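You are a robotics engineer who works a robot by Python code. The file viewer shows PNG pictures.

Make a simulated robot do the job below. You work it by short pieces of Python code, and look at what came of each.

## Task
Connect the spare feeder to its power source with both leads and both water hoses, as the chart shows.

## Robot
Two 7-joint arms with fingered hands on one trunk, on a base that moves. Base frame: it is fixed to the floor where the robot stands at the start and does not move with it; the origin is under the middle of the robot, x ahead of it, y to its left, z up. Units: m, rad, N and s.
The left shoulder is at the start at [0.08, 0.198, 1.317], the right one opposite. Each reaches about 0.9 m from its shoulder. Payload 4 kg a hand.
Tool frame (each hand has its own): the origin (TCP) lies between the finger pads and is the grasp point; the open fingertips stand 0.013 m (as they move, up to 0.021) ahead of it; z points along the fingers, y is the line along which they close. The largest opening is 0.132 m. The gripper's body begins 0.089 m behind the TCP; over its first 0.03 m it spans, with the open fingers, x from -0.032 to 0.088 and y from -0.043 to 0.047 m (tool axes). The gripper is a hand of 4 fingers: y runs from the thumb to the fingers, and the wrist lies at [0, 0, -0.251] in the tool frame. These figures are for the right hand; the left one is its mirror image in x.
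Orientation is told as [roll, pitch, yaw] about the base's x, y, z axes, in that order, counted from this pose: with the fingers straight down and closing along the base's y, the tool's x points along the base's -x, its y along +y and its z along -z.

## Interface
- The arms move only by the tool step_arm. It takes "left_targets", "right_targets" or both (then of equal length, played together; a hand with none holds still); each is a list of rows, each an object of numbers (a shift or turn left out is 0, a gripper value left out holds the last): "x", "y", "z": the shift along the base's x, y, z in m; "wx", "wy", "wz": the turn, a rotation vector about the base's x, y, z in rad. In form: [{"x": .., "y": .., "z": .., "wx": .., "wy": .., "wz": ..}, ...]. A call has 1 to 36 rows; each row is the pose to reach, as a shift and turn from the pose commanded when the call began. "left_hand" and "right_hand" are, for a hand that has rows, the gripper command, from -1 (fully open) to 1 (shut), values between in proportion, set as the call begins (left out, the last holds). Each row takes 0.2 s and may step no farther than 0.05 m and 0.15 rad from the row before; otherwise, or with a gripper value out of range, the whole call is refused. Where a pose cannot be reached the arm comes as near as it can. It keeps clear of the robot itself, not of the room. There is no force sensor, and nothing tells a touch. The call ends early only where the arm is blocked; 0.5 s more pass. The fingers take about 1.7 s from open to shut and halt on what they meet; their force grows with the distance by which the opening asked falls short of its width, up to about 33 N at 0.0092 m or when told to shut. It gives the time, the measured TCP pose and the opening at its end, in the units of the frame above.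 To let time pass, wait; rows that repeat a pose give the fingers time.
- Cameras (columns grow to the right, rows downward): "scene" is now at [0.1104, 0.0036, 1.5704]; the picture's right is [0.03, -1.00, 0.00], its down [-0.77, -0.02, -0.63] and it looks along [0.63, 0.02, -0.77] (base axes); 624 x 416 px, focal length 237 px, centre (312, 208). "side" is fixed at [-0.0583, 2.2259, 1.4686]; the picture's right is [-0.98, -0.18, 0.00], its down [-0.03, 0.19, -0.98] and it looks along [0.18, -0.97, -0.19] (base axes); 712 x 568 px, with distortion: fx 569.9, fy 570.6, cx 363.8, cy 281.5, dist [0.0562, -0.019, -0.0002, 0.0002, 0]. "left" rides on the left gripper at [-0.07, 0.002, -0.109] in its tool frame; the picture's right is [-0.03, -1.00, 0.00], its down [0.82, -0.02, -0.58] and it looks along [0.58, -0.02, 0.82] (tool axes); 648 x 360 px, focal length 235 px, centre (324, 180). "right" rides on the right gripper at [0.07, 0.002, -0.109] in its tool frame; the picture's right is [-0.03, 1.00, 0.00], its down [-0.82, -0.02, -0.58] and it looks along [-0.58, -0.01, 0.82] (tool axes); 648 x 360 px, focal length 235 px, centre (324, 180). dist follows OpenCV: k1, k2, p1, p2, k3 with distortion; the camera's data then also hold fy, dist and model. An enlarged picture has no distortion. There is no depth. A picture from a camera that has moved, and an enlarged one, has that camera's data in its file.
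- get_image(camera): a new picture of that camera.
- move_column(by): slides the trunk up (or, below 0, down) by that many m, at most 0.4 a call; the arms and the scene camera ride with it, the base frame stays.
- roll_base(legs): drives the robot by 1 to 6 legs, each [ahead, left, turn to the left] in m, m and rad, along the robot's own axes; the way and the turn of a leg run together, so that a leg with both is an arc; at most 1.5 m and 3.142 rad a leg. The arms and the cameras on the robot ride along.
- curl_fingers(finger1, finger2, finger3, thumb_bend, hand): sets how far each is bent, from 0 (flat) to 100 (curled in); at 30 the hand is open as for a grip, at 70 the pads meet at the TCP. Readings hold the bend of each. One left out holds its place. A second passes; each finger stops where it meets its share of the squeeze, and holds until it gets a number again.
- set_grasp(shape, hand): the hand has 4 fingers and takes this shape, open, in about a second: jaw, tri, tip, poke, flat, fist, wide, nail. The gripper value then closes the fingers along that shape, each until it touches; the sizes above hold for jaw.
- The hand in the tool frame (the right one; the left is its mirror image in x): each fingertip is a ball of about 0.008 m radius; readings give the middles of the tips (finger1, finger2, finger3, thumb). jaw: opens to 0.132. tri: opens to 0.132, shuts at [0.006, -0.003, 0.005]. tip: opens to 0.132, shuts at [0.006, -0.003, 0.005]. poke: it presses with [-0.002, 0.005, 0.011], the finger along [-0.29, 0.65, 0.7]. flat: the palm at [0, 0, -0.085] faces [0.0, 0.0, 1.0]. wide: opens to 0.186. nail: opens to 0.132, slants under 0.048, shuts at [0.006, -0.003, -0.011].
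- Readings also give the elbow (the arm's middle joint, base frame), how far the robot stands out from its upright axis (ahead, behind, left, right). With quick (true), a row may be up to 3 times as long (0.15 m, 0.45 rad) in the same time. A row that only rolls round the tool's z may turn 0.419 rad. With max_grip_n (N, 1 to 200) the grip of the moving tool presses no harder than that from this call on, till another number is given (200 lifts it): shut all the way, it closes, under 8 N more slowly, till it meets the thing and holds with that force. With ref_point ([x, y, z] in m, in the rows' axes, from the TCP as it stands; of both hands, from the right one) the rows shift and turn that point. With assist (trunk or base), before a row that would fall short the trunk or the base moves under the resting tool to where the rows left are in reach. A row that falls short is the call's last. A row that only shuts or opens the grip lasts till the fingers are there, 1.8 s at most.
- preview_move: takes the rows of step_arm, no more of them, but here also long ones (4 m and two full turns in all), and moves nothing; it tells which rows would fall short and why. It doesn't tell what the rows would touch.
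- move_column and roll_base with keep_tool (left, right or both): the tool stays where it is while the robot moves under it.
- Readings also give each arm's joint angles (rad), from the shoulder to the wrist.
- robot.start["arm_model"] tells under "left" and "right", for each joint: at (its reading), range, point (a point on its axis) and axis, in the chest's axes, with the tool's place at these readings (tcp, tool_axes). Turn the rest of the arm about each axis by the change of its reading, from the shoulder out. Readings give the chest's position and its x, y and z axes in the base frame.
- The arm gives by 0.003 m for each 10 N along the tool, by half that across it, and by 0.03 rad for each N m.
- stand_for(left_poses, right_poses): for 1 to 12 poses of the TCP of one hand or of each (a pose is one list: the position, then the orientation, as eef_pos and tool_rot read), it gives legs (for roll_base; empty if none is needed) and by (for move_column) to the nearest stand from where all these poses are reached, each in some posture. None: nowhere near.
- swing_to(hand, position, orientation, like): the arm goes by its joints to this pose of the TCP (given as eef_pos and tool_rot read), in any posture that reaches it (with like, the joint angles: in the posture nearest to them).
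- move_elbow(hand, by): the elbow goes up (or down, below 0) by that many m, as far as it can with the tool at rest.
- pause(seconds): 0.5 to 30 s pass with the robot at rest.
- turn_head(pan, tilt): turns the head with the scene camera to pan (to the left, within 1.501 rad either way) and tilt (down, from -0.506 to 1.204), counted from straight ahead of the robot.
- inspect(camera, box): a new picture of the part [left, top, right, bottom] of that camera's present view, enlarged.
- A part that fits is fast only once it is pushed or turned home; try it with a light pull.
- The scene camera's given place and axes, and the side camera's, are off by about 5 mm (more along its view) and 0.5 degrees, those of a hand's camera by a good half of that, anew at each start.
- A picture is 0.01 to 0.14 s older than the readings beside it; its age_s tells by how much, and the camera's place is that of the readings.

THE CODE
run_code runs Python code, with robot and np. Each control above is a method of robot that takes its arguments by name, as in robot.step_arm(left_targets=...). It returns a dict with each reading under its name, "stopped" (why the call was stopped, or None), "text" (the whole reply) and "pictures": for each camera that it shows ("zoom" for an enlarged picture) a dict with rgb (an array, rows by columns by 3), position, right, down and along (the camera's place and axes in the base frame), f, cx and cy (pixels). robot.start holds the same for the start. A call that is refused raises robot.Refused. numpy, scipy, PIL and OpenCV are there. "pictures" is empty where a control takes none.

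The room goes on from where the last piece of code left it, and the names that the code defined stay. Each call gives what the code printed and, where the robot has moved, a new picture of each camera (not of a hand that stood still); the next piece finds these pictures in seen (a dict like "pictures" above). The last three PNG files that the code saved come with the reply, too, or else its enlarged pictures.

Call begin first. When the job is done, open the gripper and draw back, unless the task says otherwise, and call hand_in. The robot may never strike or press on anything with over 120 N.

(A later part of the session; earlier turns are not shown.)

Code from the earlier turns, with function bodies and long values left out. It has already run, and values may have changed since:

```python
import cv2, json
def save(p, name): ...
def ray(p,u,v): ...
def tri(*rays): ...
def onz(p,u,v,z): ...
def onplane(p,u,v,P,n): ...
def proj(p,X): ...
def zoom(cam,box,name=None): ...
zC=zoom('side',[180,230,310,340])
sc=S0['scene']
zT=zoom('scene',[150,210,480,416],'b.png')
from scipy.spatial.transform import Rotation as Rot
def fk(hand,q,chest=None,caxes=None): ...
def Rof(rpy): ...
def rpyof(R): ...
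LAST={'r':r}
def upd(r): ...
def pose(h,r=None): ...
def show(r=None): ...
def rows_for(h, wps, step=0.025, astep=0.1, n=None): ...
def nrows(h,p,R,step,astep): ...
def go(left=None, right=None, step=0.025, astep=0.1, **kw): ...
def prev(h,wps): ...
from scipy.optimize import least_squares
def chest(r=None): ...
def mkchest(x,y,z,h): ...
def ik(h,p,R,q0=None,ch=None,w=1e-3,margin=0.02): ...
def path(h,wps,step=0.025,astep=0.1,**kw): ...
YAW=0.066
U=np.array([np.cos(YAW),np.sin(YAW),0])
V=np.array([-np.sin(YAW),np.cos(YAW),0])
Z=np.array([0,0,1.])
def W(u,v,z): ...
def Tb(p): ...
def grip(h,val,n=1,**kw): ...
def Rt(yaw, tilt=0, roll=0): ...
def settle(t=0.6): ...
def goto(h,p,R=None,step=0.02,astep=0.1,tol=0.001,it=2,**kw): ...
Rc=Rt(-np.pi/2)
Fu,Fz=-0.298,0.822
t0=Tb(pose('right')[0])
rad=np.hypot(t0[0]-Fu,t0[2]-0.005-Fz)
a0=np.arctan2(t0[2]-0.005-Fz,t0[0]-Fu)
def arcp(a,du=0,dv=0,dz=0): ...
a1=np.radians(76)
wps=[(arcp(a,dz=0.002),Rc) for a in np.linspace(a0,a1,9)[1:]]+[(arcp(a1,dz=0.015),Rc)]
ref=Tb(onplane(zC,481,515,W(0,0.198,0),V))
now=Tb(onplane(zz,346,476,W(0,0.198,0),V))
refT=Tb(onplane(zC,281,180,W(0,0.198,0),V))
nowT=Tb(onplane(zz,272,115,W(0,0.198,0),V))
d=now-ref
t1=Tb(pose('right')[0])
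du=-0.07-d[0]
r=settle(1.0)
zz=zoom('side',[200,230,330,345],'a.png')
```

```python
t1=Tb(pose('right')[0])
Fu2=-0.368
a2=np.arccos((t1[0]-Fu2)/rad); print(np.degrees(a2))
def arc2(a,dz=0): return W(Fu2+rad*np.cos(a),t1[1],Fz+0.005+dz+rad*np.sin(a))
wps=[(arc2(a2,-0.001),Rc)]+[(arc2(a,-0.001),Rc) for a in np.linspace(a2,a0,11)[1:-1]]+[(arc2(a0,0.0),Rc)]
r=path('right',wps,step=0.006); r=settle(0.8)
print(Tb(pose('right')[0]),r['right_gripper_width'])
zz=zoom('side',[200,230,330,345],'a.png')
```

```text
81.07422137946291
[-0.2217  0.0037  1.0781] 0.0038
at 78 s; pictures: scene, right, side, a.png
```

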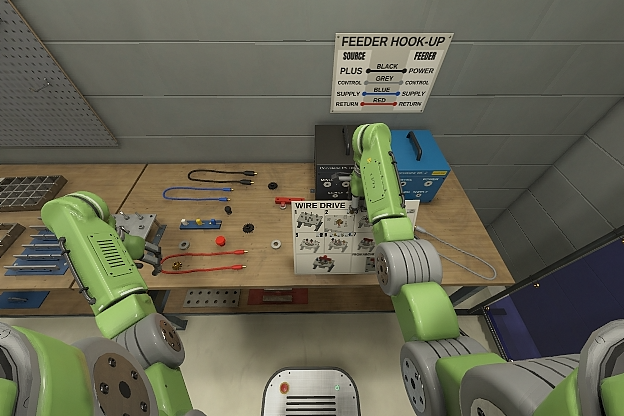

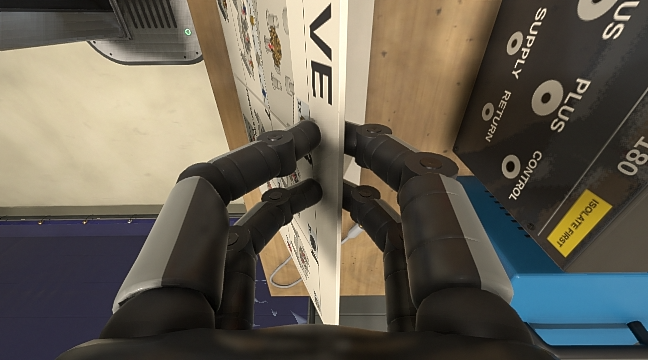

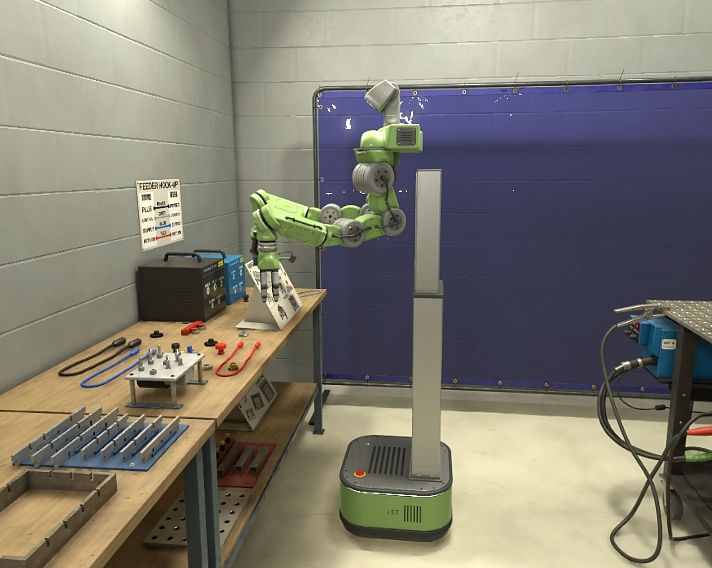

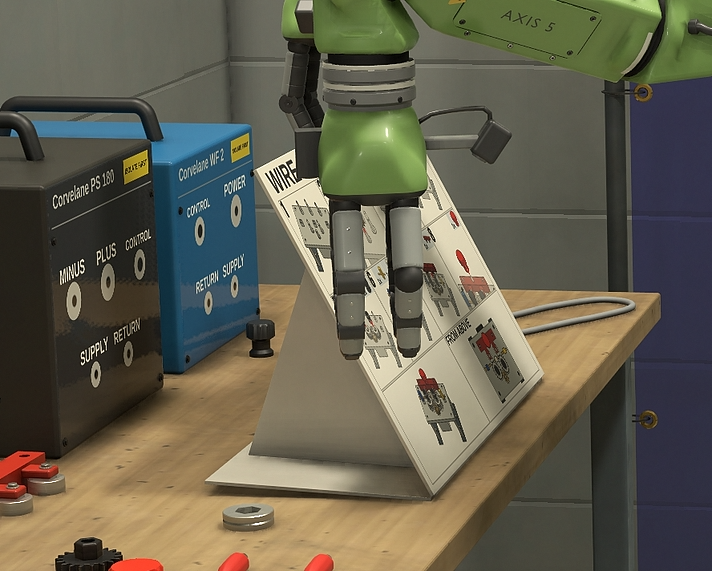

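```python
r=upd(robot.step_arm(right_targets=[dict(z=-0.002,x=0.001),dict(z=-0.004,x=0.002),dict(z=-0.005,x=0.003)])); r=settle(0.6)
print(Tb(pose('right')[0]))
r=grip('right',0.3); r=settle(0.5)
t1=Tb(pose('right')[0])
r=go(right=(W(t1[0]+0.005,t1[1],1.125),Rc),step=0.012)
r=go(right=(W(-0.19,0.05,1.16),Rt(-np.pi/2,0.25)),step=0.02); r=settle(0.5)
show()
zz=zoom('side',[200,230,330,345],'a.png')
```

```text
[-0.2189  0.0028  1.0714]
right off by [0.0008 0.0013 0.0028] 0.01
left [0.5694, 0.4841, 1.0563] [-0.005, -0.002, -2.749] w 0.0259 q [0.695, -0.386, 1.562, 0.716, 2.213, 2.419, 0.283]
right [0.8414, -0.0616, 1.1628] [0.241, -0.003, -1.507] w 0.046 q [-0.19, 0.293, 1.129, 0.684, 2.199, 2.377, 2.412]
base [0.2036, 0.0044, 0.059] chest [0.2051, 0.0037, 1.4336] t 84.9
at 85 s; pictures: scene, right, side, a.png
```

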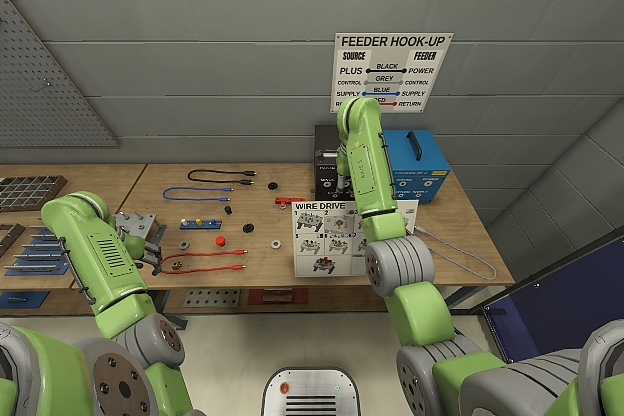

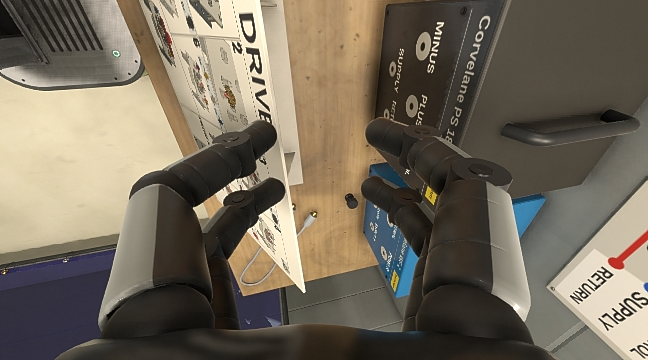

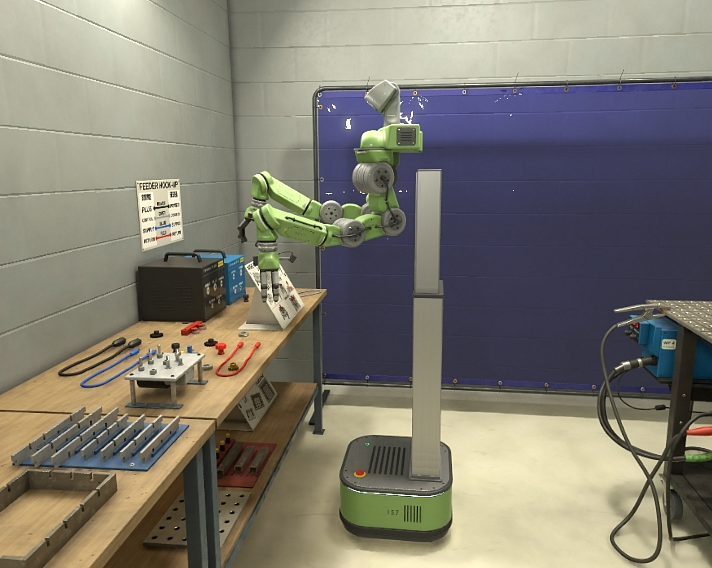

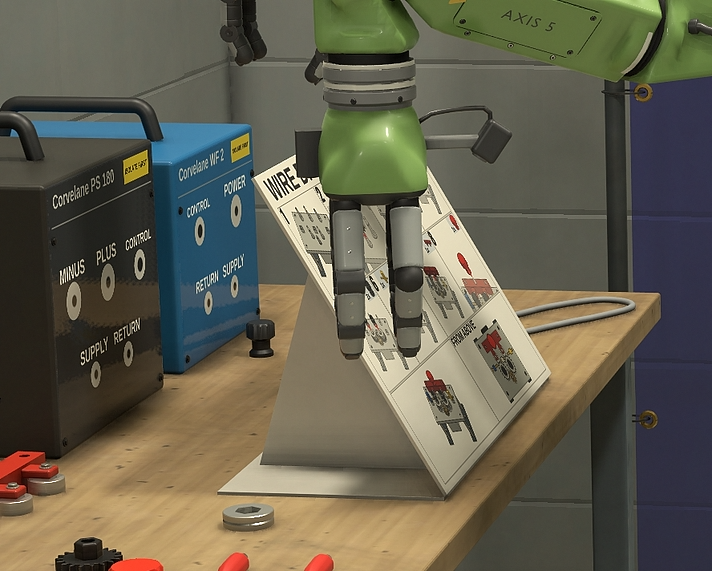

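```python
print('curtain',[Tb(onz(sc,*uv,0.1)) for uv in [(478,272),(520,355)]])
print('leg',Tb(onz(sc,470,277,0.0)), 'shelf',Tb(onz(zT,200,153,0.31)),Tb(onz(zT,340,148,0.31)),Tb(onz(zT,200,159,0.27)))
SOCK=dict(S_plus=(0,0.952),S_control=(-0.08,0.952),S_supply=(0.04,0.877),S_return=(-0.04,0.877),F_control=(-0.2443,0.949),F_return=(-0.259,0.874),F_supply=(-0.339,0.874),F_power=(-0.354,0.949))
def ch_at(u,v,z,dh=0):
    p=W(u,v,z); return mkchest(p[0],p[1],z,YAW+dh)
for ub in (-0.69,-0.67):
  for zc_ in (1.43,1.40):
    ch=ch_at(ub,-0.15,zc_)
    for h,v,R,q0 in (('left',-0.04,Rt(-np.pi),[0,.7,.3,.3,2.3,1.6,0]),('right',-0.259,Rt(0),[0,.7,.3,.3,2.3,1.6,0.5])):
        q,e,ea=ik(h,W(-0.036,v,0.875),R,q0,ch); pts,_=fk(h,q,*ch)
        print(ub,zc_,h,q,round(e,4),round(ea,3),'elbow',Tb(pts[3]),'j5',Tb(pts[4]))
```

```text
curtain [array([-0.2937, -0.95  ,  0.1   ]), array([-0.7617, -0.9498,  0.1   ])]
leg [-0.2856 -0.9529 -0.    ] shelf [-0.369   0.4579  0.31  ] [-0.3676  0.0453  0.31  ] [-0.3706  0.465   0.27  ]
-0.69 1.43 left [-0.1499  1.0843 -0.2099  0.3289  2.7413  1.4066  1.3191] 0.0064 0.016 elbow [-0.3143  0.0019  1.2722] j5 [-0.2369 -0.0096  1.2036]
-0.69 1.43 right [-0.1538  1.0852 -0.21    0.3284  2.7398  1.4072  1.3236] 0.0064 0.016 elbow [-0.3143 -0.3022  1.272 ] j5 [-0.2369 -0.2902  1.2034]
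-0.69 1.4 left [-0.1499  0.9526  0.01    0.3561  2.6777  1.573   1.2556] 0.0 0.0 elbow [-0.3194  0.0027  1.237 ] j5 [-0.2347 -0.0099  1.1779]
-0.69 1.4 right [-0.1539  0.9537  0.0227  0.335   2.6801  1.5641  1.2639] 0.0 0.0 elbow [-0.3185 -0.3028  1.239 ] j5 [-0.2342 -0.2898  1.1792]
-0.67 1.43 left [-0.1552  0.817   0.091   0.3973  2.6846  1.5558  1.2678] 0.0 0.0 elbow [-0.3176  0.004   1.2408] j5 [-0.2338 -0.009   1.1806]
-0.67 1.43 right [-0.1593  0.8157  0.1113  0.3694  2.6877  1.5448  1.2769] 0.0 0.0 elbow [-0.3165 -0.3041  1.2433] j5 [-0.2332 -0.2907  1.1822]
-0.67 1.4 left [-0.1552  0.6905  0.2602  0.4844  2.6134  1.726   1.1967] 0.0 0.0 elbow [-0.3299  0.0059  1.2029] j5 [-0.2391 -0.0082  1.1542]
-0.67 1.4 right [-0.1593  0.6851  0.295   0.4419  2.6196  1.7092  1.2088] 0.0 0.0 elbow [-0.3288 -0.3061  1.2067] j5 [-0.2386 -0.2916  1.1567]
at 85 s; pictures: none, as the robot has not moved
```

```python
def base_uv(r=None):
    r=r or LAST['r']; x,y,h=r['robot x, y, heading']; t=Tb([x,y,0]); return t[0],t[1],h-YAW
def drive_to(u,v,dh=0.0,**kw):
    x,y,h=LAST['r']['robot x, y, heading']; p=W(u,v,0); d=p[:2]-[x,y]
    a=d@[np.cos(h),np.sin(h)]; l=d@[-np.sin(h),np.cos(h)]
    r=upd(robot.roll_base(legs=[[float(a),float(l),float(YAW+dh-h)]],**kw)); r=settle(1.0)
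    print('base',np.round(base_uv(),4)); return r
def st_():
    r=LAST['r']
    for h in ('left','right'):
        p,R=pose(h); e=Rot.from_matrix(R@(Rt(0) if h=='right' else Rt(np.pi)).T).as_rotvec()
        print(h,'uvz',Tb(p),'rotvec(u,v,z)',np.array([e@U,e@V,e[2]]).round(3),'w',r[h+'_gripper_width'],'q',r[h+'_joint angles'],'elbow',Tb(r[h+'_elbow']).round(3))
    print('base',np.round(base_uv(),4),'chest z',r['chest position'][2],'t',r['time'])
ub,vb,_=base_uv()
r=path('right',[(W(-0.21,vb-0.11,1.17),Rt(0))],astep=0.1,right_hand=0.75)
r=path('left',[(W(-0.33,0.52,1.13),Rt(-np.pi,0.3)),(W(-0.21,vb+0.2,1.17),Rt(-np.pi,0.1)),(W(-0.21,vb+0.11,1.17),Rt(-np.pi))],left_hand=0.75)
st_()
```

```text
left uvz [-0.2102  0.2697  1.1709] rotvec(u,v,z) [-0.002 -0.003 -0.   ] w 0.0175 q [-0.148, 0.483, 1.192, 0.321, 2.04, 2.646, 0.625] elbow [-0.505  0.316  1.33 ]
right uvz [-0.2093  0.0457  1.1649] rotvec(u,v,z) [0.008 0.004 0.001] w 0.0153 q [-0.166, 0.52, 1.255, 0.141, 2.183, 2.477, 0.763] elbow [-0.508 -0.003  1.349]
base [-0.8228  0.1594 -0.007 ] chest z 1.4259 t 93.6
at 94 s; pictures: scene, right, left, side
```

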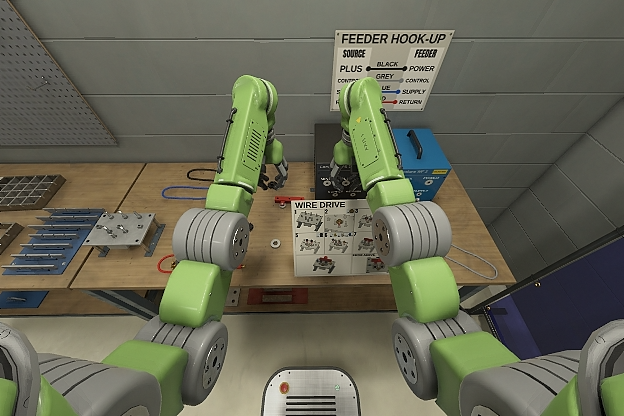

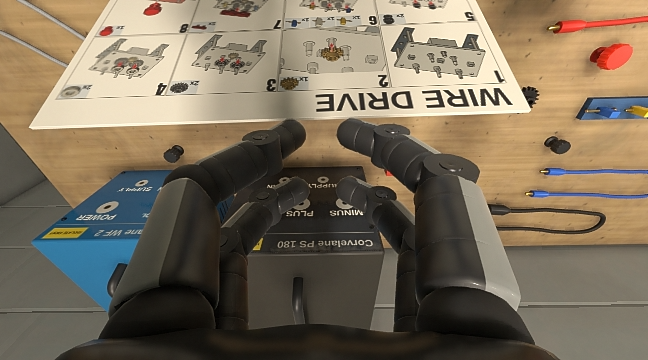

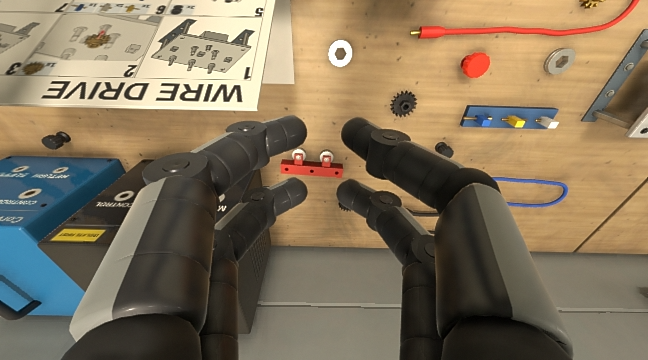

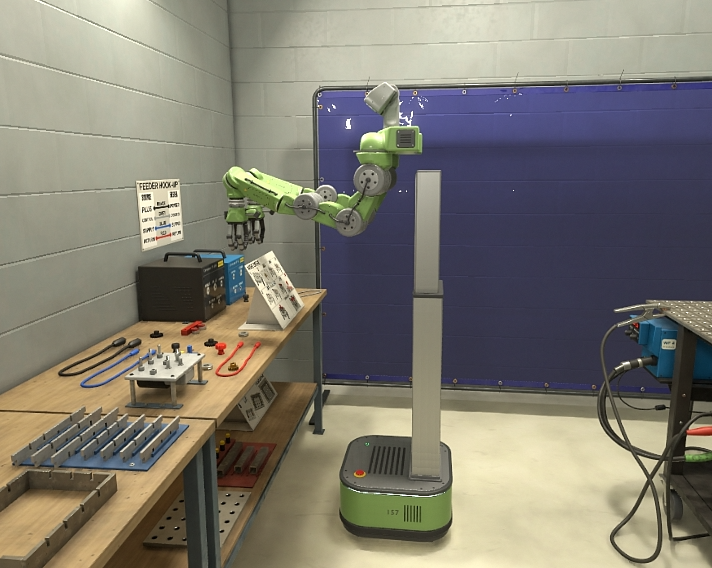

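```python
r=drive_to(-0.70,-0.15)
r=drive_to(-0.672,-0.15)
RL=Rt(np.pi); RR=Rt(0)
r=go(left=(W(-0.075,-0.04,1.15),RL),right=(W(-0.075,-0.259,1.15),RR))
r=go(left=(W(-0.075,-0.04,0.96),RL),right=(W(-0.075,-0.259,0.96),RR),step=0.02); r=settle(1.0)
st_()
zz=zoom('side',[170,200,330,345],'a.png')
```

```text
base [-0.7062 -0.1475 -0.004 ]
base [-0.6709 -0.1507  0.001 ]
right off by [0.0006 0.0004 0.0043] 0.003
left off by [0.0017 0.0005 0.0025] 0.008
left uvz [-0.0717 -0.0376  0.9605] rotvec(u,v,z) [-0.002  0.002 -0.007] w 0.0175 q [-0.169, 0.314, 0.73, 0.663, 2.421, 2.11, 1.007] elbow [-0.378  0.011  1.209]
right uvz [-0.0734 -0.2584  0.959 ] rotvec(u,v,z) [-0.001 -0.     0.001] w 0.0153 q [-0.169, 0.269, 0.888, 0.487, 2.47, 2.014, 1.073] elbow [-0.379 -0.312  1.225]
base [-0.671  -0.1507  0.001 ] chest z 1.4223 t 105.4
at 105 s; pictures: scene, right, left, side, a.png
```

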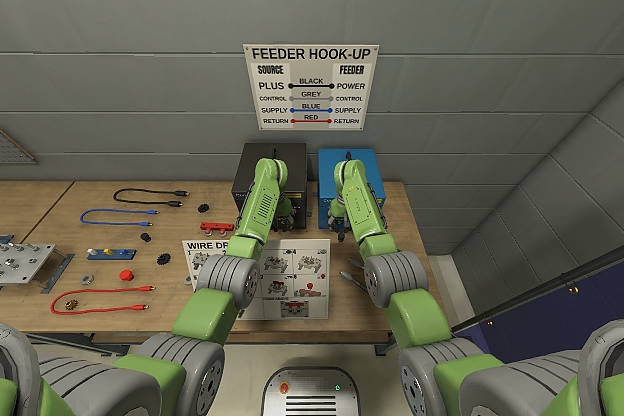

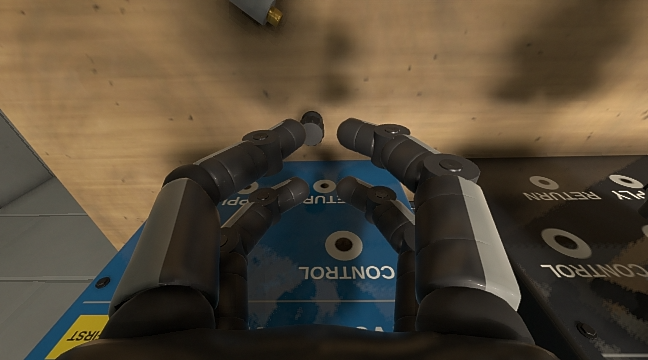

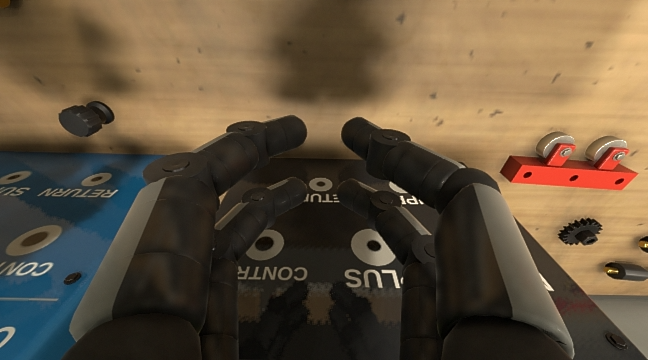

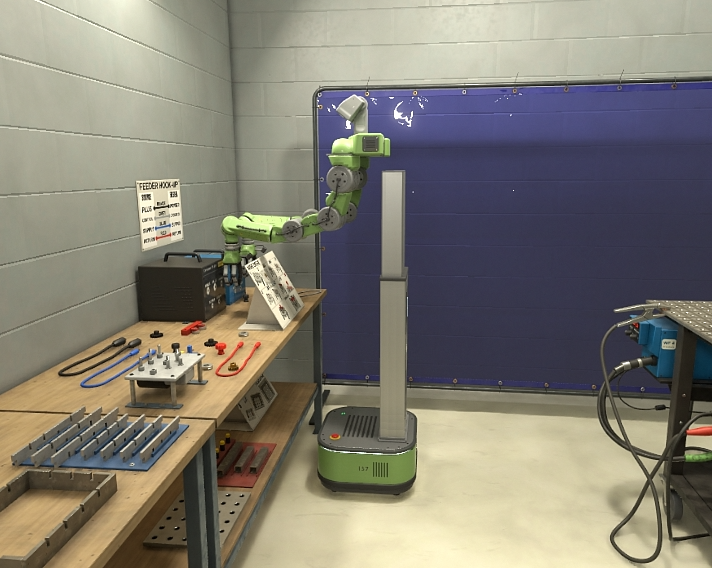

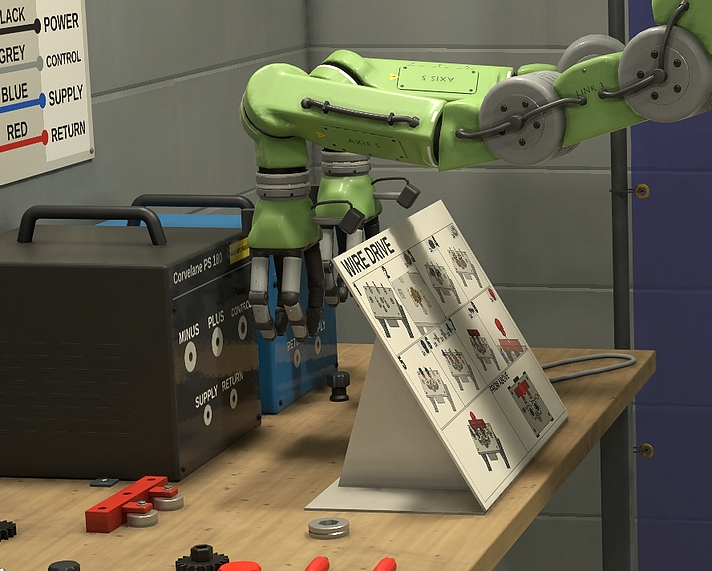

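```python
from scipy import ndimage as ndi
def projN(p,X):
    d=X-np.array(p['position']); z=d@p['along']
    return np.stack([p['cx']+p['f']*(d@p['right'])/z, p['cy']+p['f']*(d@p['down'])/z],-1)
def rect(p,v0,z0,u=0.0,half=0.025,res=0.0001):
    a=np.arange(-half,half+res/2,res); A,B=np.meshgrid(a,a)
    X=W(u,v0,z0)[None,None]-A[...,None]*V-B[...,None]*Z
    uv=(projN(p,X)-0.5).astype(np.float32)
    return cv2.remap(np.asarray(p['rgb']),uv[...,0],uv[...,1],cv2.INTER_CUBIC)
def zoomat(cam,X,hw=54,name=None,full=None):
    full=full or robot.get_image(camera=cam)['pictures'][cam]
    H,Wd=full['rgb'].shape[:2]; c=proj(full,X); hh=hw*H/Wd
    x0=int(np.clip(c[0]-hw,0,Wd-2*hw)); y0=int(np.clip(c[1]-hh,0,H-2*hh))
    return zoom(cam,[x0,y0,x0+2*hw,y0+int(round(2*hh))],name)
def fitcirc(P):
    A=np.c_[2*P,np.ones(len(P))]; s=np.linalg.lstsq(A,(P**2).sum(1),rcond=None)[0]
    return s[:2],np.sqrt(s[2]+s[:2]@s[:2])
def findring(im,R,res=0.0001,search=0.009,tol=0.0025):
    g=ndi.gaussian_filter(im.astype(float).min(2),1.5); n=g.shape[0]
    gy,gx=np.gradient(g); th=np.linspace(0,2*np.pi,120,endpoint=False); cs=np.c_[np.cos(th),np.sin(th)]
    Rp=R/res; best=(-1e9,None); s=int(search/res)
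    gxs=ndi.gaussian_filter(gx,3);gys=ndi.gaussian_filter(gy,3)
    C=np.array([(x,y) for x in range(n//2-s,n//2+s+1,3) for y in range(n//2-s,n//2+s+1,3)])
    P=np.clip((C[:,None]+Rp*cs[None]).round().astype(int),0,n-1)
    sc_=np.clip(-(gxs[P[...,1],P[...,0]]*cs[:,0]+gys[P[...,1],P[...,0]]*cs[:,1]),-1,3).sum(1)
    c=C[sc_.argmax()].astype(float)
    for t in (tol,0.0008):
        rr=np.arange(Rp-t/res,Rp+t/res,0.25); pts=[]
        for d in cs:
            Q=c+rr[:,None]*d; gr=-(ndi.map_coordinates(gx,Q.T[::-1],order=1)*d[0]+ndi.map_coordinates(gy,Q.T[::-1],order=1)*d[1])
            k=gr.argmax()
            if gr[k]>1.5 and 0<k<len(rr)-1: pts.append(Q[k])
        pts=np.array(pts)
        if len(pts)<15: return None
        rng=np.random.default_rng(0); bi=None
        for _ in range(200):
            try: c1,r1=fitcirc(pts[rng.choice(len(pts),3,replace=False)])
            except Exception: continue
            if not abs(r1-Rp)<0.2*Rp: continue
            inl=np.abs(np.linalg.norm(pts-c1,axis=1)-r1)<1.5
            if bi is None or inl.sum()>bi.sum(): bi=inl
        if bi is None: return None
        c,Rp=fitcirc(pts[bi])
    return c,Rp*res,int(bi.sum())
RING=dict(S_plus=0.018,F_power=0.018,S_control=0.0145,F_control=0.0145,S_supply=0.012,S_return=0.012,F_supply=0.012,F_return=0.012)
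OBS=[]
def look(cam,name,full=None,keep=True,u=0.0):
    v0,z0=SOCK[name]; p=zoomat(cam,W(u,v0,z0),full=full); im=rect(p,v0,z0,u); f=findring(im,RING[name]); n=im.shape[0]
    im=im.copy()
    if f is None: print(cam,name,'not found'); return None,im,p
    c,rr,k=f; v=v0-(c[0]-(n-1)/2)*1e-4; z=z0-(c[1]-(n-1)/2)*1e-4
    cv2.circle(im,tuple(int(round(t)) for t in c),int(round(rr*1e4)),(255,0,0),1); cv2.drawMarker(im,tuple(int(round(t)) for t in c),(255,0,0),0,10)
    print(cam,name,'v %.4f z %.4f r %.4f n %d'%(v,z,rr,k))
    if keep and k>50: OBS.append(dict(cam=cam,name=name,X=W(u,v,z),r=rr,n=k,pic={a:b for a,b in p.items() if a!='rgb'},pose=pose(cam)))
    return (v,z,rr,k),im,p
ims=[look(*a)[1] for a in [('right','F_control'),('right','S_control'),('right','S_return'),('left','S_return'),('left','F_control'),('left','F_return')]]
save(np.vstack([np.hstack(ims[:3]),np.hstack(ims[3:])]),'a.png')
```

```text
right F_control v -0.2447 z 0.9509 r 0.0140 n 120
right S_control v -0.0814 z 0.9519 r 0.0139 n 120
right S_return v -0.0412 z 0.8778 r 0.0115 n 120
left S_return v -0.0395 z 0.8763 r 0.0120 n 120
left F_control v -0.2526 z 0.9522 r 0.0148 n 120
left F_return v -0.2681 z 0.8740 r 0.0121 n 120
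at 105 s; pictures: a.png
```

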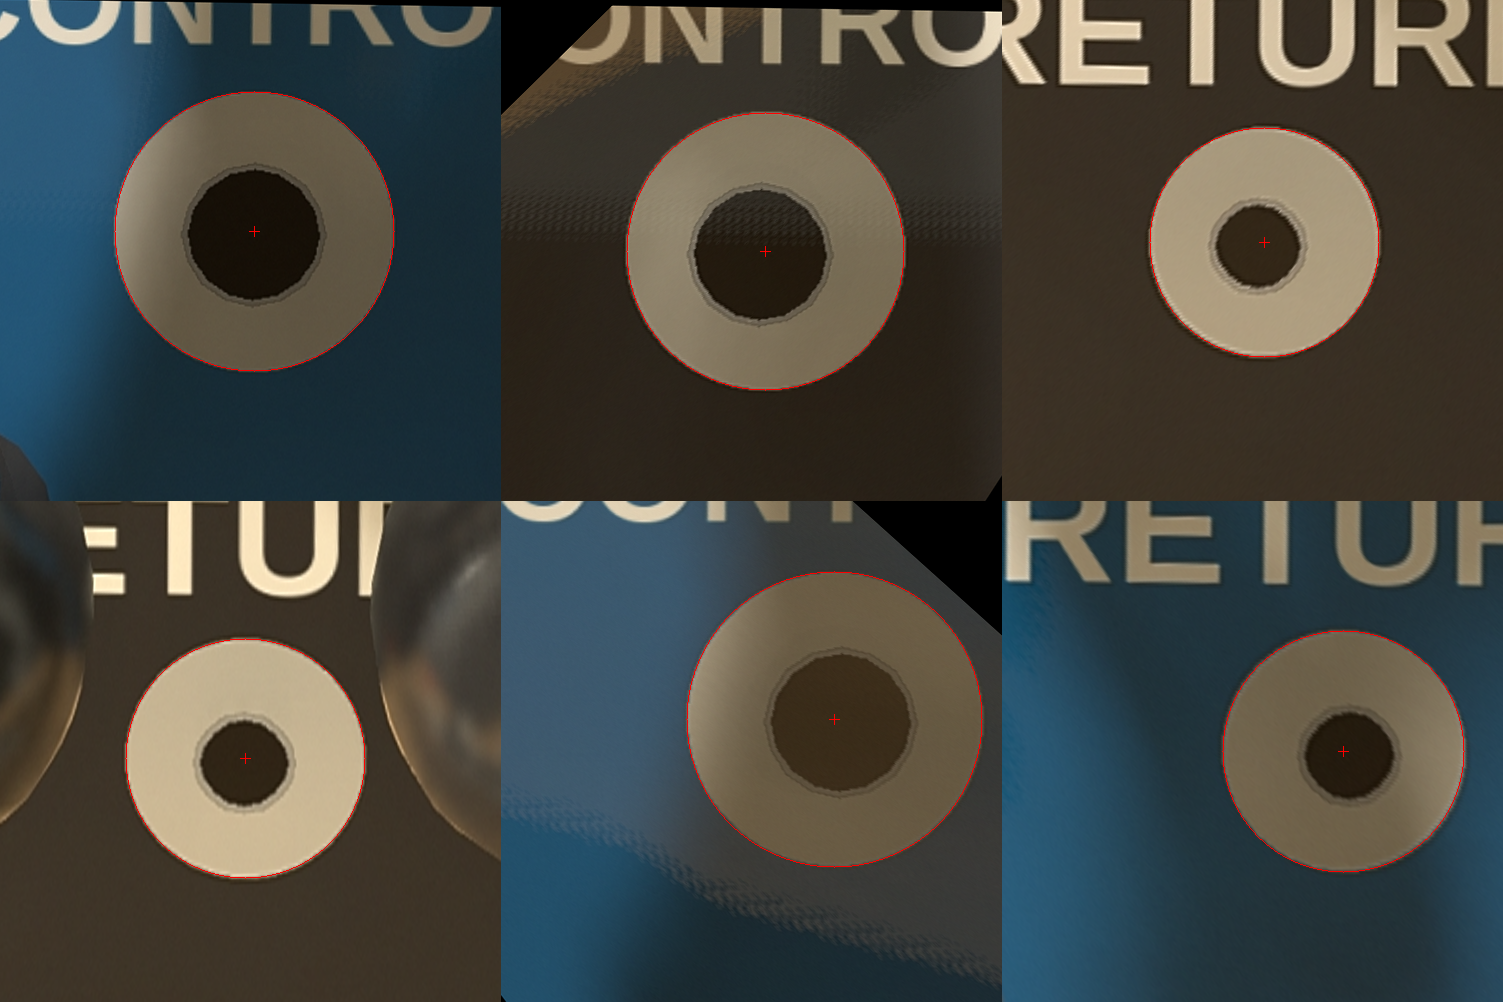

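```python
import io, contextlib
def lookall(cam):
    full=robot.get_image(camera=cam)['pictures'][cam]; out=[]
    for name,(v0,z0) in SOCK.items():
        X=W(0,v0,z0)
        if (X-full['position'])@full['along']<0.03: continue
        c=proj(full,X)
        if not(15<c[0]<633 and 15<c[1]<310): continue
        n0=len(OBS)
        with contextlib.redirect_stdout(io.StringIO()): f,im,p=look(cam,name,full=full)
        if len(OBS)>n0:
            if f[3]<85: OBS.pop()
            else: out.append('%s(%.4f %.4f r%.4f n%d)'%(name,*f))
    print(cam,' '.join(out))
SOCK['S_minus']=(0.08,0.952); RING['S_minus']=0.018
RING.update(S_control=0.0143,F_control=0.0143,S_supply=0.0118,S_return=0.0118,F_supply=0.0118,F_return=0.0118)
OBS.clear()
lookall('left');lookall('right')
def both(u,z,yaw=0,tilt=0,roll=0,vl=-0.03,vr=-0.28,**kw):
    r=go(left=(W(u,vl,z),Rt(np.pi+yaw,tilt,roll)),right=(W(u,vr,z),Rt(yaw,tilt,roll)),step=0.015,astep=0.08,**kw); r=settle(1.5); return r
for a in [(-0.09,0.96,0.45,0,0),(-0.09,0.96,-0.45,0,0),(-0.06,0.96,0,0.25,0),(-0.08,0.96,0,0,0.3),(-0.08,0.96,0,0,-0.3),(-0.10,1.03,0,-0.1,0)]:
    r=both(*a,left_hand=0.3,right_hand=0.3); print(a)
    if r.get('stopped'): break
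    lookall('left');lookall('right')
st_()
```

```text
left S_return(-0.0395 0.8763 r0.0120 n120) F_control(-0.2526 0.9522 r0.0148 n120) F_return(-0.2681 0.8740 r0.0121 n120)
right S_control(-0.0814 0.9519 r0.0139 n120) S_supply(0.0383 0.8782 r0.0115 n120) S_return(-0.0412 0.8778 r0.0115 n120) F_control(-0.2447 0.9509 r0.0140 n120) F_return(-0.2590 0.8767 r0.0115 n120)
right off by [-0.0034  0.0004  0.0001] 0.005
(-0.09, 0.96, 0.45, 0, 0)
left S_plus(-0.0011 0.9543 r0.0170 n117) S_supply(0.0400 0.8778 r0.0118 n120) S_minus(0.0802 0.9550 r0.0169 n102)
right F_control(-0.2445 0.9495 r0.0142 n120) F_return(-0.2590 0.8744 r0.0116 n120)
(-0.09, 0.96, -0.45, 0, 0)
left S_control(-0.0803 0.9553 r0.0144 n120) S_return(-0.0393 0.8788 r0.0118 n103)
right F_supply(-0.3394 0.8747 r0.0115 n120) F_power(-0.3549 0.9490 r0.0165 n120)
(-0.06, 0.96, 0, 0.25, 0)
left S_plus(0.0015 0.9517 r0.0174 n91) S_return(-0.0401 0.8729 r0.0121 n120) F_control(-0.2564 0.9499 r0.0150 n100)
right S_control(-0.0798 0.9511 r0.0141 n120) S_return(-0.0391 0.8760 r0.0116 n120) F_control(-0.2452 0.9503 r0.0142 n87) F_return(-0.2598 0.8753 r0.0116 n120)
(-0.08, 0.96, 0, 0, 0.3)
left S_plus(-0.0002 0.9518 r0.0172 n118) S_control(-0.0831 0.9514 r0.0146 n120) S_supply(0.0413 0.8741 r0.0120 n95)
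right S_plus(-0.0027 0.9519 r0.0165 n100) S_control(-0.0821 0.9516 r0.0139 n86) S_supply(0.0372 0.8777 r0.0115 n118) S_return(-0.0422 0.8773 r0.0115 n120) F_control(-0.2458 0.9507 r0.0141 n120) F_return(-0.2604 0.8762 r0.0115 n120)
(-0.08, 0.96, 0, 0, -0.3)
left S_plus(0.0022 0.9541 r0.0172 n120) S_control(-0.0805 0.9539 r0.0146 n120) S_return(-0.0390 0.8764 r0.0120 n120)
right F_control(-0.2460 0.9496 r0.0142 n120) F_supply(-0.3406 0.8736 r0.0116 n120)
left off by [-0.0024  0.0001 -0.002 ] 0.009
right off by [-0.0016 -0.0006 -0.0026] 0.006
(-0.1, 1.03, 0, -0.1, 0)
left S_plus(-0.0007 0.9529 r0.0170 n117) S_control(-0.0828 0.9521 r0.0145 n120) S_return(-0.0415 0.8753 r0.0119 n120)
right S_plus(-0.0003 0.9515 r0.0166 n120) S_supply(0.0400 0.8768 r0.0116 n118) F_control(-0.2450 0.9499 r0.0142 n120) F_return(-0.2595 0.8749 r0.0116 n120)
left uvz [-0.1032 -0.0292  1.0273] rotvec(u,v,z) [-0.005  0.095  0.003] w 0.0465 q [-0.152, 0.243, 0.953, 0.625, 2.203, 2.466, 0.77] elbow [-0.383  0.015  1.239]
right uvz [-0.0998 -0.2797  1.0274] rotvec(u,v,z) [ 0.002  0.1   -0.   ] w 0.0457 q [-0.126, 0.222, 1.089, 0.449, 2.276, 2.36, 0.82] elbow [-0.382 -0.319  1.258]
base [-0.671  -0.1507  0.001 ] chest z 1.4293 t 126.2
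at 126 s; pictures: scene, right, left, side, 264_zoom.png, 265_zoom.png, 266_zoom.png
```

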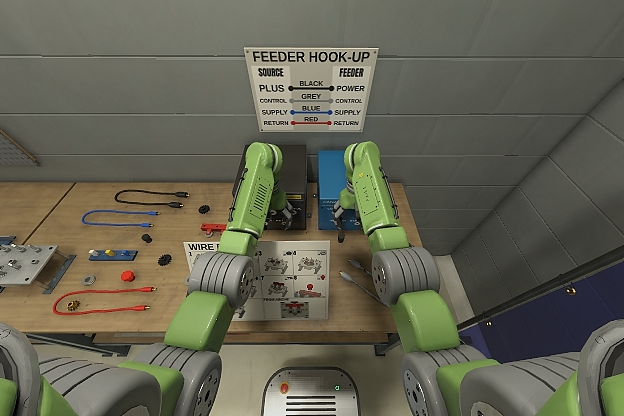

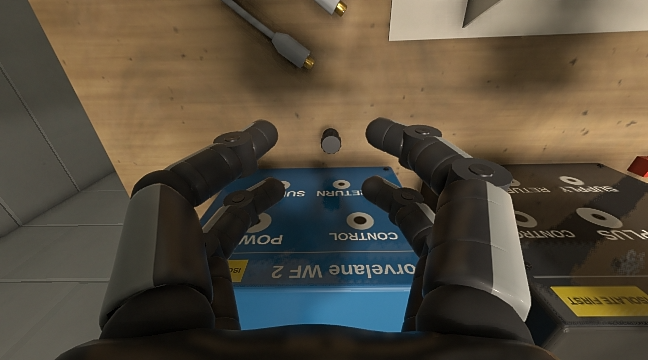

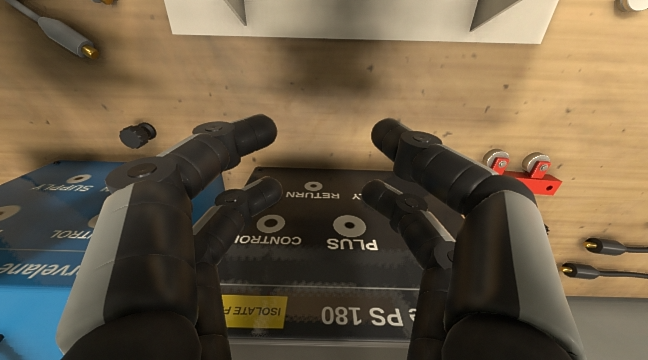

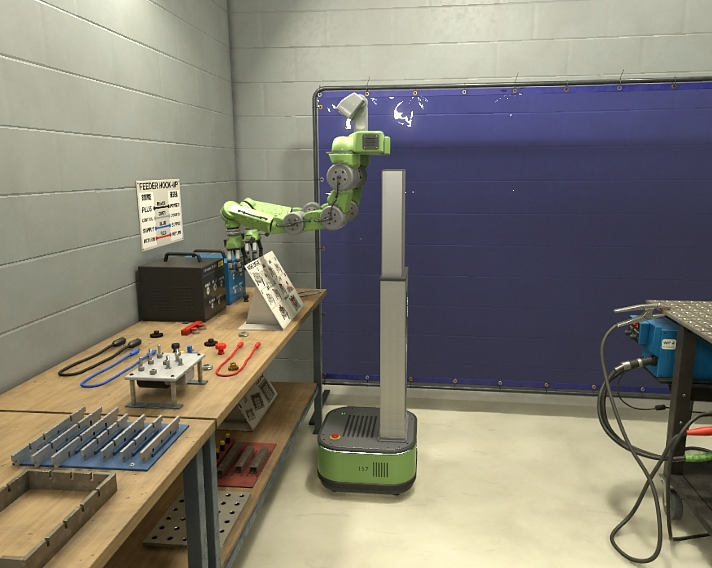

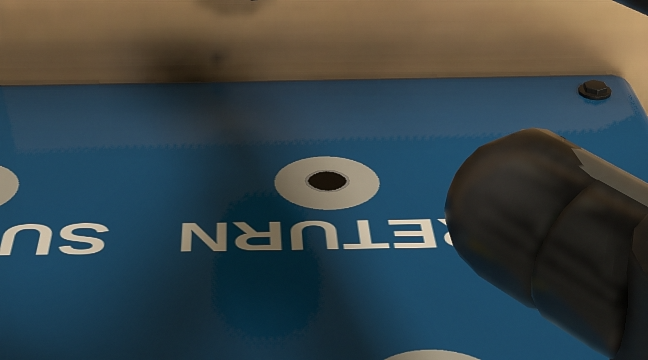

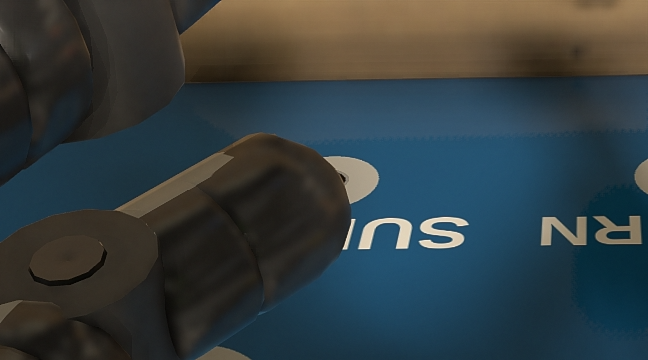

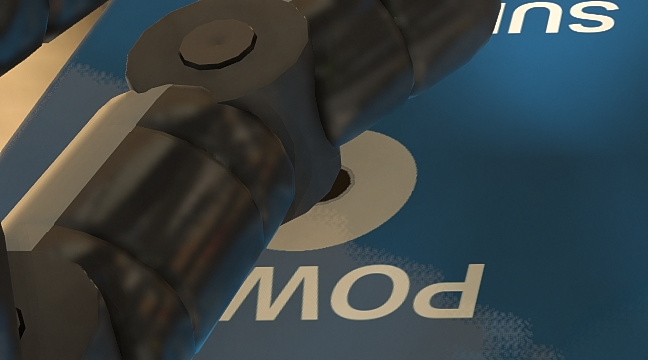

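```python
names=list(SOCK); cls={n:(0 if n in('S_plus','S_minus','F_power') else 1 if 'control' in n else 2) for n in names}
def camfix(pic,cal):
    # cal: shift and turn in the camera's own axes
    C=np.array([pic['right'],pic['down'],pic['along']]).T
    C2=C@Rot.from_rotvec(cal[3:6]).as_matrix()
    q=dict(pic); q['position']=np.array(pic['position'])+C@cal[:3]; q['right'],q['down'],q['along']=C2.T
    return q
def unpack(x):
    return dict(left=x[0:6],right=x[6:12]),x[12:16],x[16:19],x[19:].reshape(-1,2)
def resid(x,obs,verbose=False):
    cal,pl,rr,vz=unpack(x); out=[]
    for o in obs:
        i=names.index(o['name']); uu,sl=(pl[0],pl[1]) if o['name'][0]=='S' else (pl[2],pl[3])
        vc=0 if o['name'][0]=='S' else -0.3
        S=W(uu+sl*(vz[i,0]-vc),*vz[i]); pic=o['pic']; q=camfix(pic,cal[o['cam']])
        C=np.array([pic['right'],pic['down'],pic['along']]); C2=np.array([q['right'],q['down'],q['along']])
        a=C@(o['X']-pic['position']); b=C2@(S-q['position'])
        da=np.linalg.norm(a); db=np.linalg.norm(b)
        e=(a/da-b/db)*db
        er=(o['r']/da*db-rr[cls[o['name']]])/rr[cls[o['name']]]*db
        out+=list(e/0.0007)+[er/0.0012]
        if verbose: print(o['cam'],o['name'],(e*1e3).round(1),round(er*1e3,1))
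    for h in cal: out+=list(cal[h][:3]/0.003)+list(cal[h][3:]/0.005)
    out+=[pl[1]/0.01,pl[3]/0.01]
    return np.array(out)
x0=np.r_[np.zeros(12),np.zeros(4),[0.017,0.0143,0.0118],np.array([SOCK[n] for n in names]).ravel()]
s=least_squares(resid,x0,args=(OBS,),loss='soft_l1',x_scale=0.001)
CAL,PL,RR_,VZ=unpack(s.x); print(CAL,PL,RR_); print(dict(zip(names,VZ.round(4).tolist())))
e=resid(s.x,OBS,True); print(np.sqrt((e**2).mean()))
print('sd',np.sqrt(np.diag(np.linalg.inv(s.jac.T@s.jac)))[:19])
```

```text
{'left': array([ 0.0002, -0.0008,  0.0082, -0.002 ,  0.0044, -0.0023]), 'right': array([-0.0004, -0.0015, -0.0001, -0.0013, -0.001 , -0.0009])} [ 0.0007 -0.0013  0.0003 -0.0026] [0.0167 0.0142 0.0117]
{'S_plus': [0.0011, 0.9493], 'S_control': [-0.0794, 0.9491], 'S_supply': [0.0418, 0.874], 'S_return': [-0.0387, 0.874], 'F_control': [-0.2453, 0.9486], 'F_return': [-0.2598, 0.8732], 'F_supply': [-0.3412, 0.8719], 'F_power': [-0.3562, 0.9469], 'S_minus': [0.0814, 0.9498]}
left S_return [0.6 0.3 0. ] 0.2
left F_control [0.4 0.4 0.4] 1.6
left F_return [0.5 0.4 0.5] 2.6
right S_control [ 0.1  0.3 -0.1] -1.4
right S_supply [ 0.2  0.6 -0.2] 0.1
right S_return [ 0.   0.3 -0. ] -0.6
right F_control [ 0.2  0.4 -0.1] -0.5
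right F_return [ 0.2  0.7 -0. ] -0.8
left S_plus [-0.2  0.  -0. ] -0.4
left S_supply [-0.2  0.1 -0. ] 0.0
left S_minus [-0.2  0.2 -0. ] -0.8
right F_control [ 0.2 -0.3  0.1] 0.2
right F_return [ 0.2 -0.3  0. ] -0.1
left S_control [ 0.1  1.5 -0.6] -1.1
left S_return [ 0.   1.8 -0.1] -0.8
right F_supply [ 0.7 -0.1  0. ] -0.6
right F_power [ 0.1  0.1 -0. ] -0.6
left S_plus [ 0.4 -0.1 -0.1] 0.9
left S_return [ 0.2 -0.5 -0.1] 0.4
left F_control [-0.  -0.3  0. ] 2.0
right S_control [ 0.5 -0.2 -0.5] -0.0
right S_return [ 0.3 -0.5 -0.4] 1.0
right F_control [-0.2  0.1  0. ] 0.8
right F_return [-0.4  0.1  0. ] 0.6
left S_plus [ 0.  -0.8  0.2] 0.4
left S_control [-0.2 -1.   0.3] -0.0
left S_supply [-0.1 -0.8  0. ] 0.1
right S_plus [-0.1  0.2  0.1] -0.3
right S_control [-0.1  0.1  0. ] -2.0
right S_supply [-0.2  0.4  0.2] -0.3
right S_return [-0.3  0.2  0.3] -0.9
right F_control [-0.1  0.3 -0.1] -0.2
right F_return [-0.3  0.5 -0. ] -0.5
left S_plus [ 0.1  0.4 -0.2] 0.8
left S_control [-0.2  0.3 -0.1] 0.0
left S_return [-0.  0. -0.] 0.5
right F_control [-1.2 -0.5  0.4] 1.3
right F_supply [-0.8 -0.4 -0.1] 1.4
left S_plus [-1.  -0.1  0.1] 0.1
left S_control [-0.8 -0.5 -0.1] -0.9
left S_return [-0.9 -0.4 -0. ] -0.3
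right S_plus [ 0.2 -0.6 -0.1] 0.2
right S_supply [ 0.1 -0.5 -0.1] -0.1
right F_control [-0.1 -0.5  0.1] 0.5
right F_return [-0.3 -0.4  0. ] -0.1
0.6333016651641166
sd [0.0012 0.0011 0.001  0.0039 0.004  0.0033 0.0011 0.0011 0.001  0.0034 0.003  0.0029 0.0008 0.0049 0.0009 0.0069 0.0001 0.0001 0.0001]
at 126 s; pictures: none, as the robot has not moved
```

```python
for n,(v,z) in zip(names,VZ): SOCK[n]=(float(v),float(z))
RING={n:float(RR_[cls[n]]) for n in names}
def fixp(cam,p): return camfix(p,CAL[cam]) if cam in CAL else p
def zoom(cam,box,name=None):
    r=robot.inspect(camera=cam, box=[int(b) for b in box]); p=fixp(cam,r['pictures']['zoom'])
    if name: save(p,name)
    return p
def getim(cam): return fixp(cam,robot.get_image(camera=cam)['pictures'][cam])
r=both(-0.065,0.93,vl=-0.039,vr=-0.33,left_hand=0.7,right_hand=0.7); st_()
r=both(-0.065,0.88,vl=-0.039,vr=-0.33); st_()
zz=zoom('side',[190,215,320,345],'a.png')
```

```text
left off by [ 0.0026 -0.0012  0.0035] 0.016
left uvz [-0.0628 -0.0398  0.9334] rotvec(u,v,z) [0.009 0.013 0.001] w 0.0189 q [-0.173, 0.435, 0.508, 0.674, 2.478, 1.988, 1.086] elbow [-0.364  0.008  1.207]
right uvz [-0.0657 -0.3306  0.9292] rotvec(u,v,z) [0.002 0.004 0.001] w 0.0191 q [-0.028, 0.325, 0.707, 0.548, 2.52, 1.925, 0.979] elbow [-0.372 -0.342  1.215]
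base [-0.671  -0.1507  0.001 ] chest z 1.4293 t 129.8
right off by [ 0.0023 -0.001   0.0017] 0.001
left uvz [-0.0671 -0.039   0.8793] rotvec(u,v,z) [-0.006 -0.009 -0.   ] w 0.0189 q [-0.168, 0.471, 0.36, 0.656, 2.594, 1.777, 1.183] elbow [-0.371  0.011  1.195]
right uvz [-0.0632 -0.3312  0.8817] rotvec(u,v,z) [ 0.001 -0.001  0.   ] w 0.0191 q [-0.028, 0.407, 0.532, 0.52, 2.606, 1.749, 1.063] elbow [-0.366 -0.341  1.206]
base [-0.671  -0.1507  0.001 ] chest z 1.4296 t 132.6
at 133 s; pictures: scene, right, left, side, a.png
```

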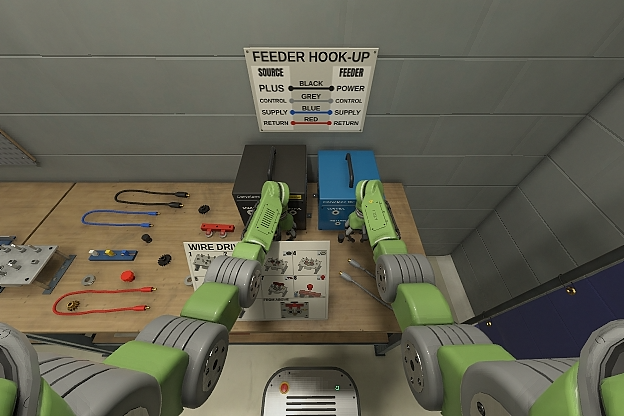

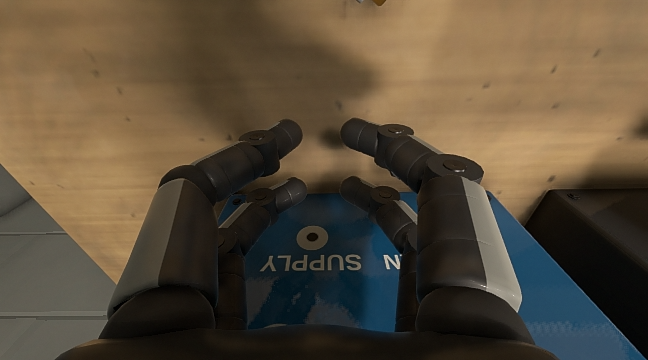

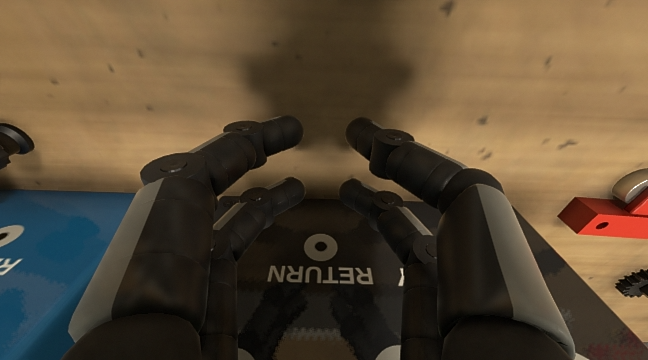

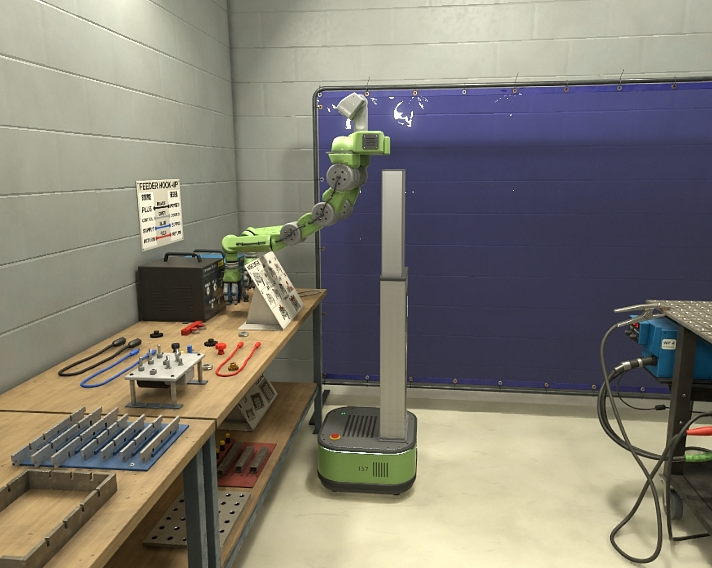

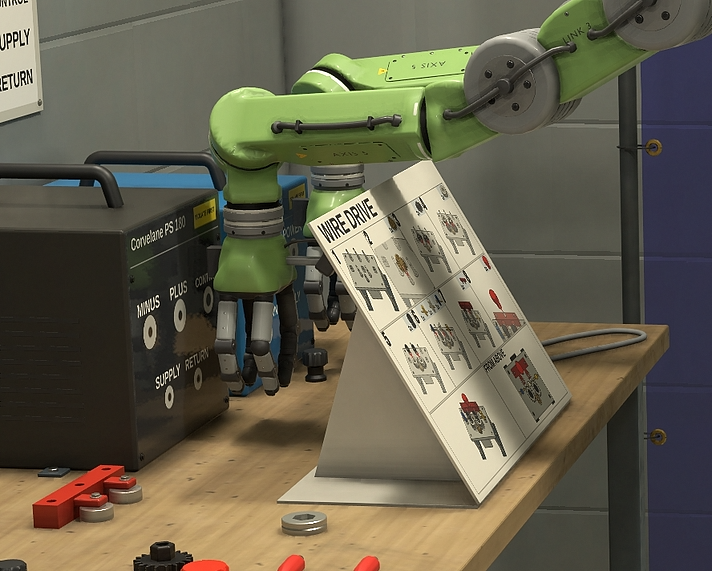

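```python
r=upd(robot.move_elbow(hand='left',by=0.05)); r=upd(robot.move_elbow(hand='right',by=0.05)); r=settle(0.5); st_()
def nudge(h,du=0,dv=0,dz=0,w=(0,0,0),n=1,wait=0.6,**kw):
    d=du*U+dv*V+dz*Z; ww=w[0]*U+w[1]*V+w[2]*Z
    rows=[dict(x=float(d[0]*i/n),y=float(d[1]*i/n),z=float(d[2]*i/n),wx=float(ww[0]*i/n),wy=float(ww[1]*i/n),wz=float(ww[2]*i/n)) for i in range(1,n+1)]
    r=upd(robot.step_arm(**{h+'_targets':rows},**kw))
    if wait: r=settle(wait)
    return r
def s1(h):
    r=LAST['r']; p,R=pose(h); e=Rot.from_matrix(R@(Rt(0) if h=='right' else Rt(np.pi)).T).as_rotvec()
    print(h,Tb(p),np.array([e@U,e@V,e[2]]).round(3),'w',r[h+'_gripper_width'],'elb z %.3f'%r[h+'_elbow'][2],'chest z',r['chest position'][2])
r=goto('left',W(-0.055,-0.039,0.878),RL,step=0.005); s1('left')
for i in range(4):
    r=nudge('left',du=0.004,n=2); s1('left')
    if abs(Tb(pose('left')[0])[0]-(-0.055+0.004*(i+1)))>0.003: break
zz=zoom('side',[205,245,265,305],'a.png')
```

```text
left uvz [-0.067  -0.039   0.8793] rotvec(u,v,z) [-0.004 -0.01   0.002] w 0.0189 q [-0.168, 0.442, 0.696, 0.182, 2.69, 1.553, 1.278] elbow [-0.356  0.01   1.243]
right uvz [-0.0627 -0.3313  0.8815] rotvec(u,v,z) [ 0.001 -0.001  0.   ] w 0.0191 q [-0.028, 0.414, 0.745, 0.166, 2.679, 1.571, 1.138] elbow [-0.356 -0.341  1.244]
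base [-0.671  -0.1507  0.001 ] chest z 1.4327 t 135.1
left [-0.0546 -0.0395  0.8784] [0.003 0.001 0.002] w 0.0189 elb z 1.241 chest z 1.4244
left [-0.05   -0.0404  0.8764] [0.003 0.001 0.002] w 0.0189 elb z 1.238 chest z 1.4206
left [-0.0456 -0.0389  0.8767] [0.003 0.001 0.002] w 0.0189 elb z 1.234 chest z 1.4142
left [-0.042  -0.041   0.8772] [0.003 0.001 0.002] w 0.0189 elb z 1.228 chest z 1.4089
left [-0.0364 -0.0388  0.8781] [0.003 0.001 0.002] w 0.0189 elb z 1.226 chest z 1.408
at 142 s; pictures: scene, left, side, a.png
```

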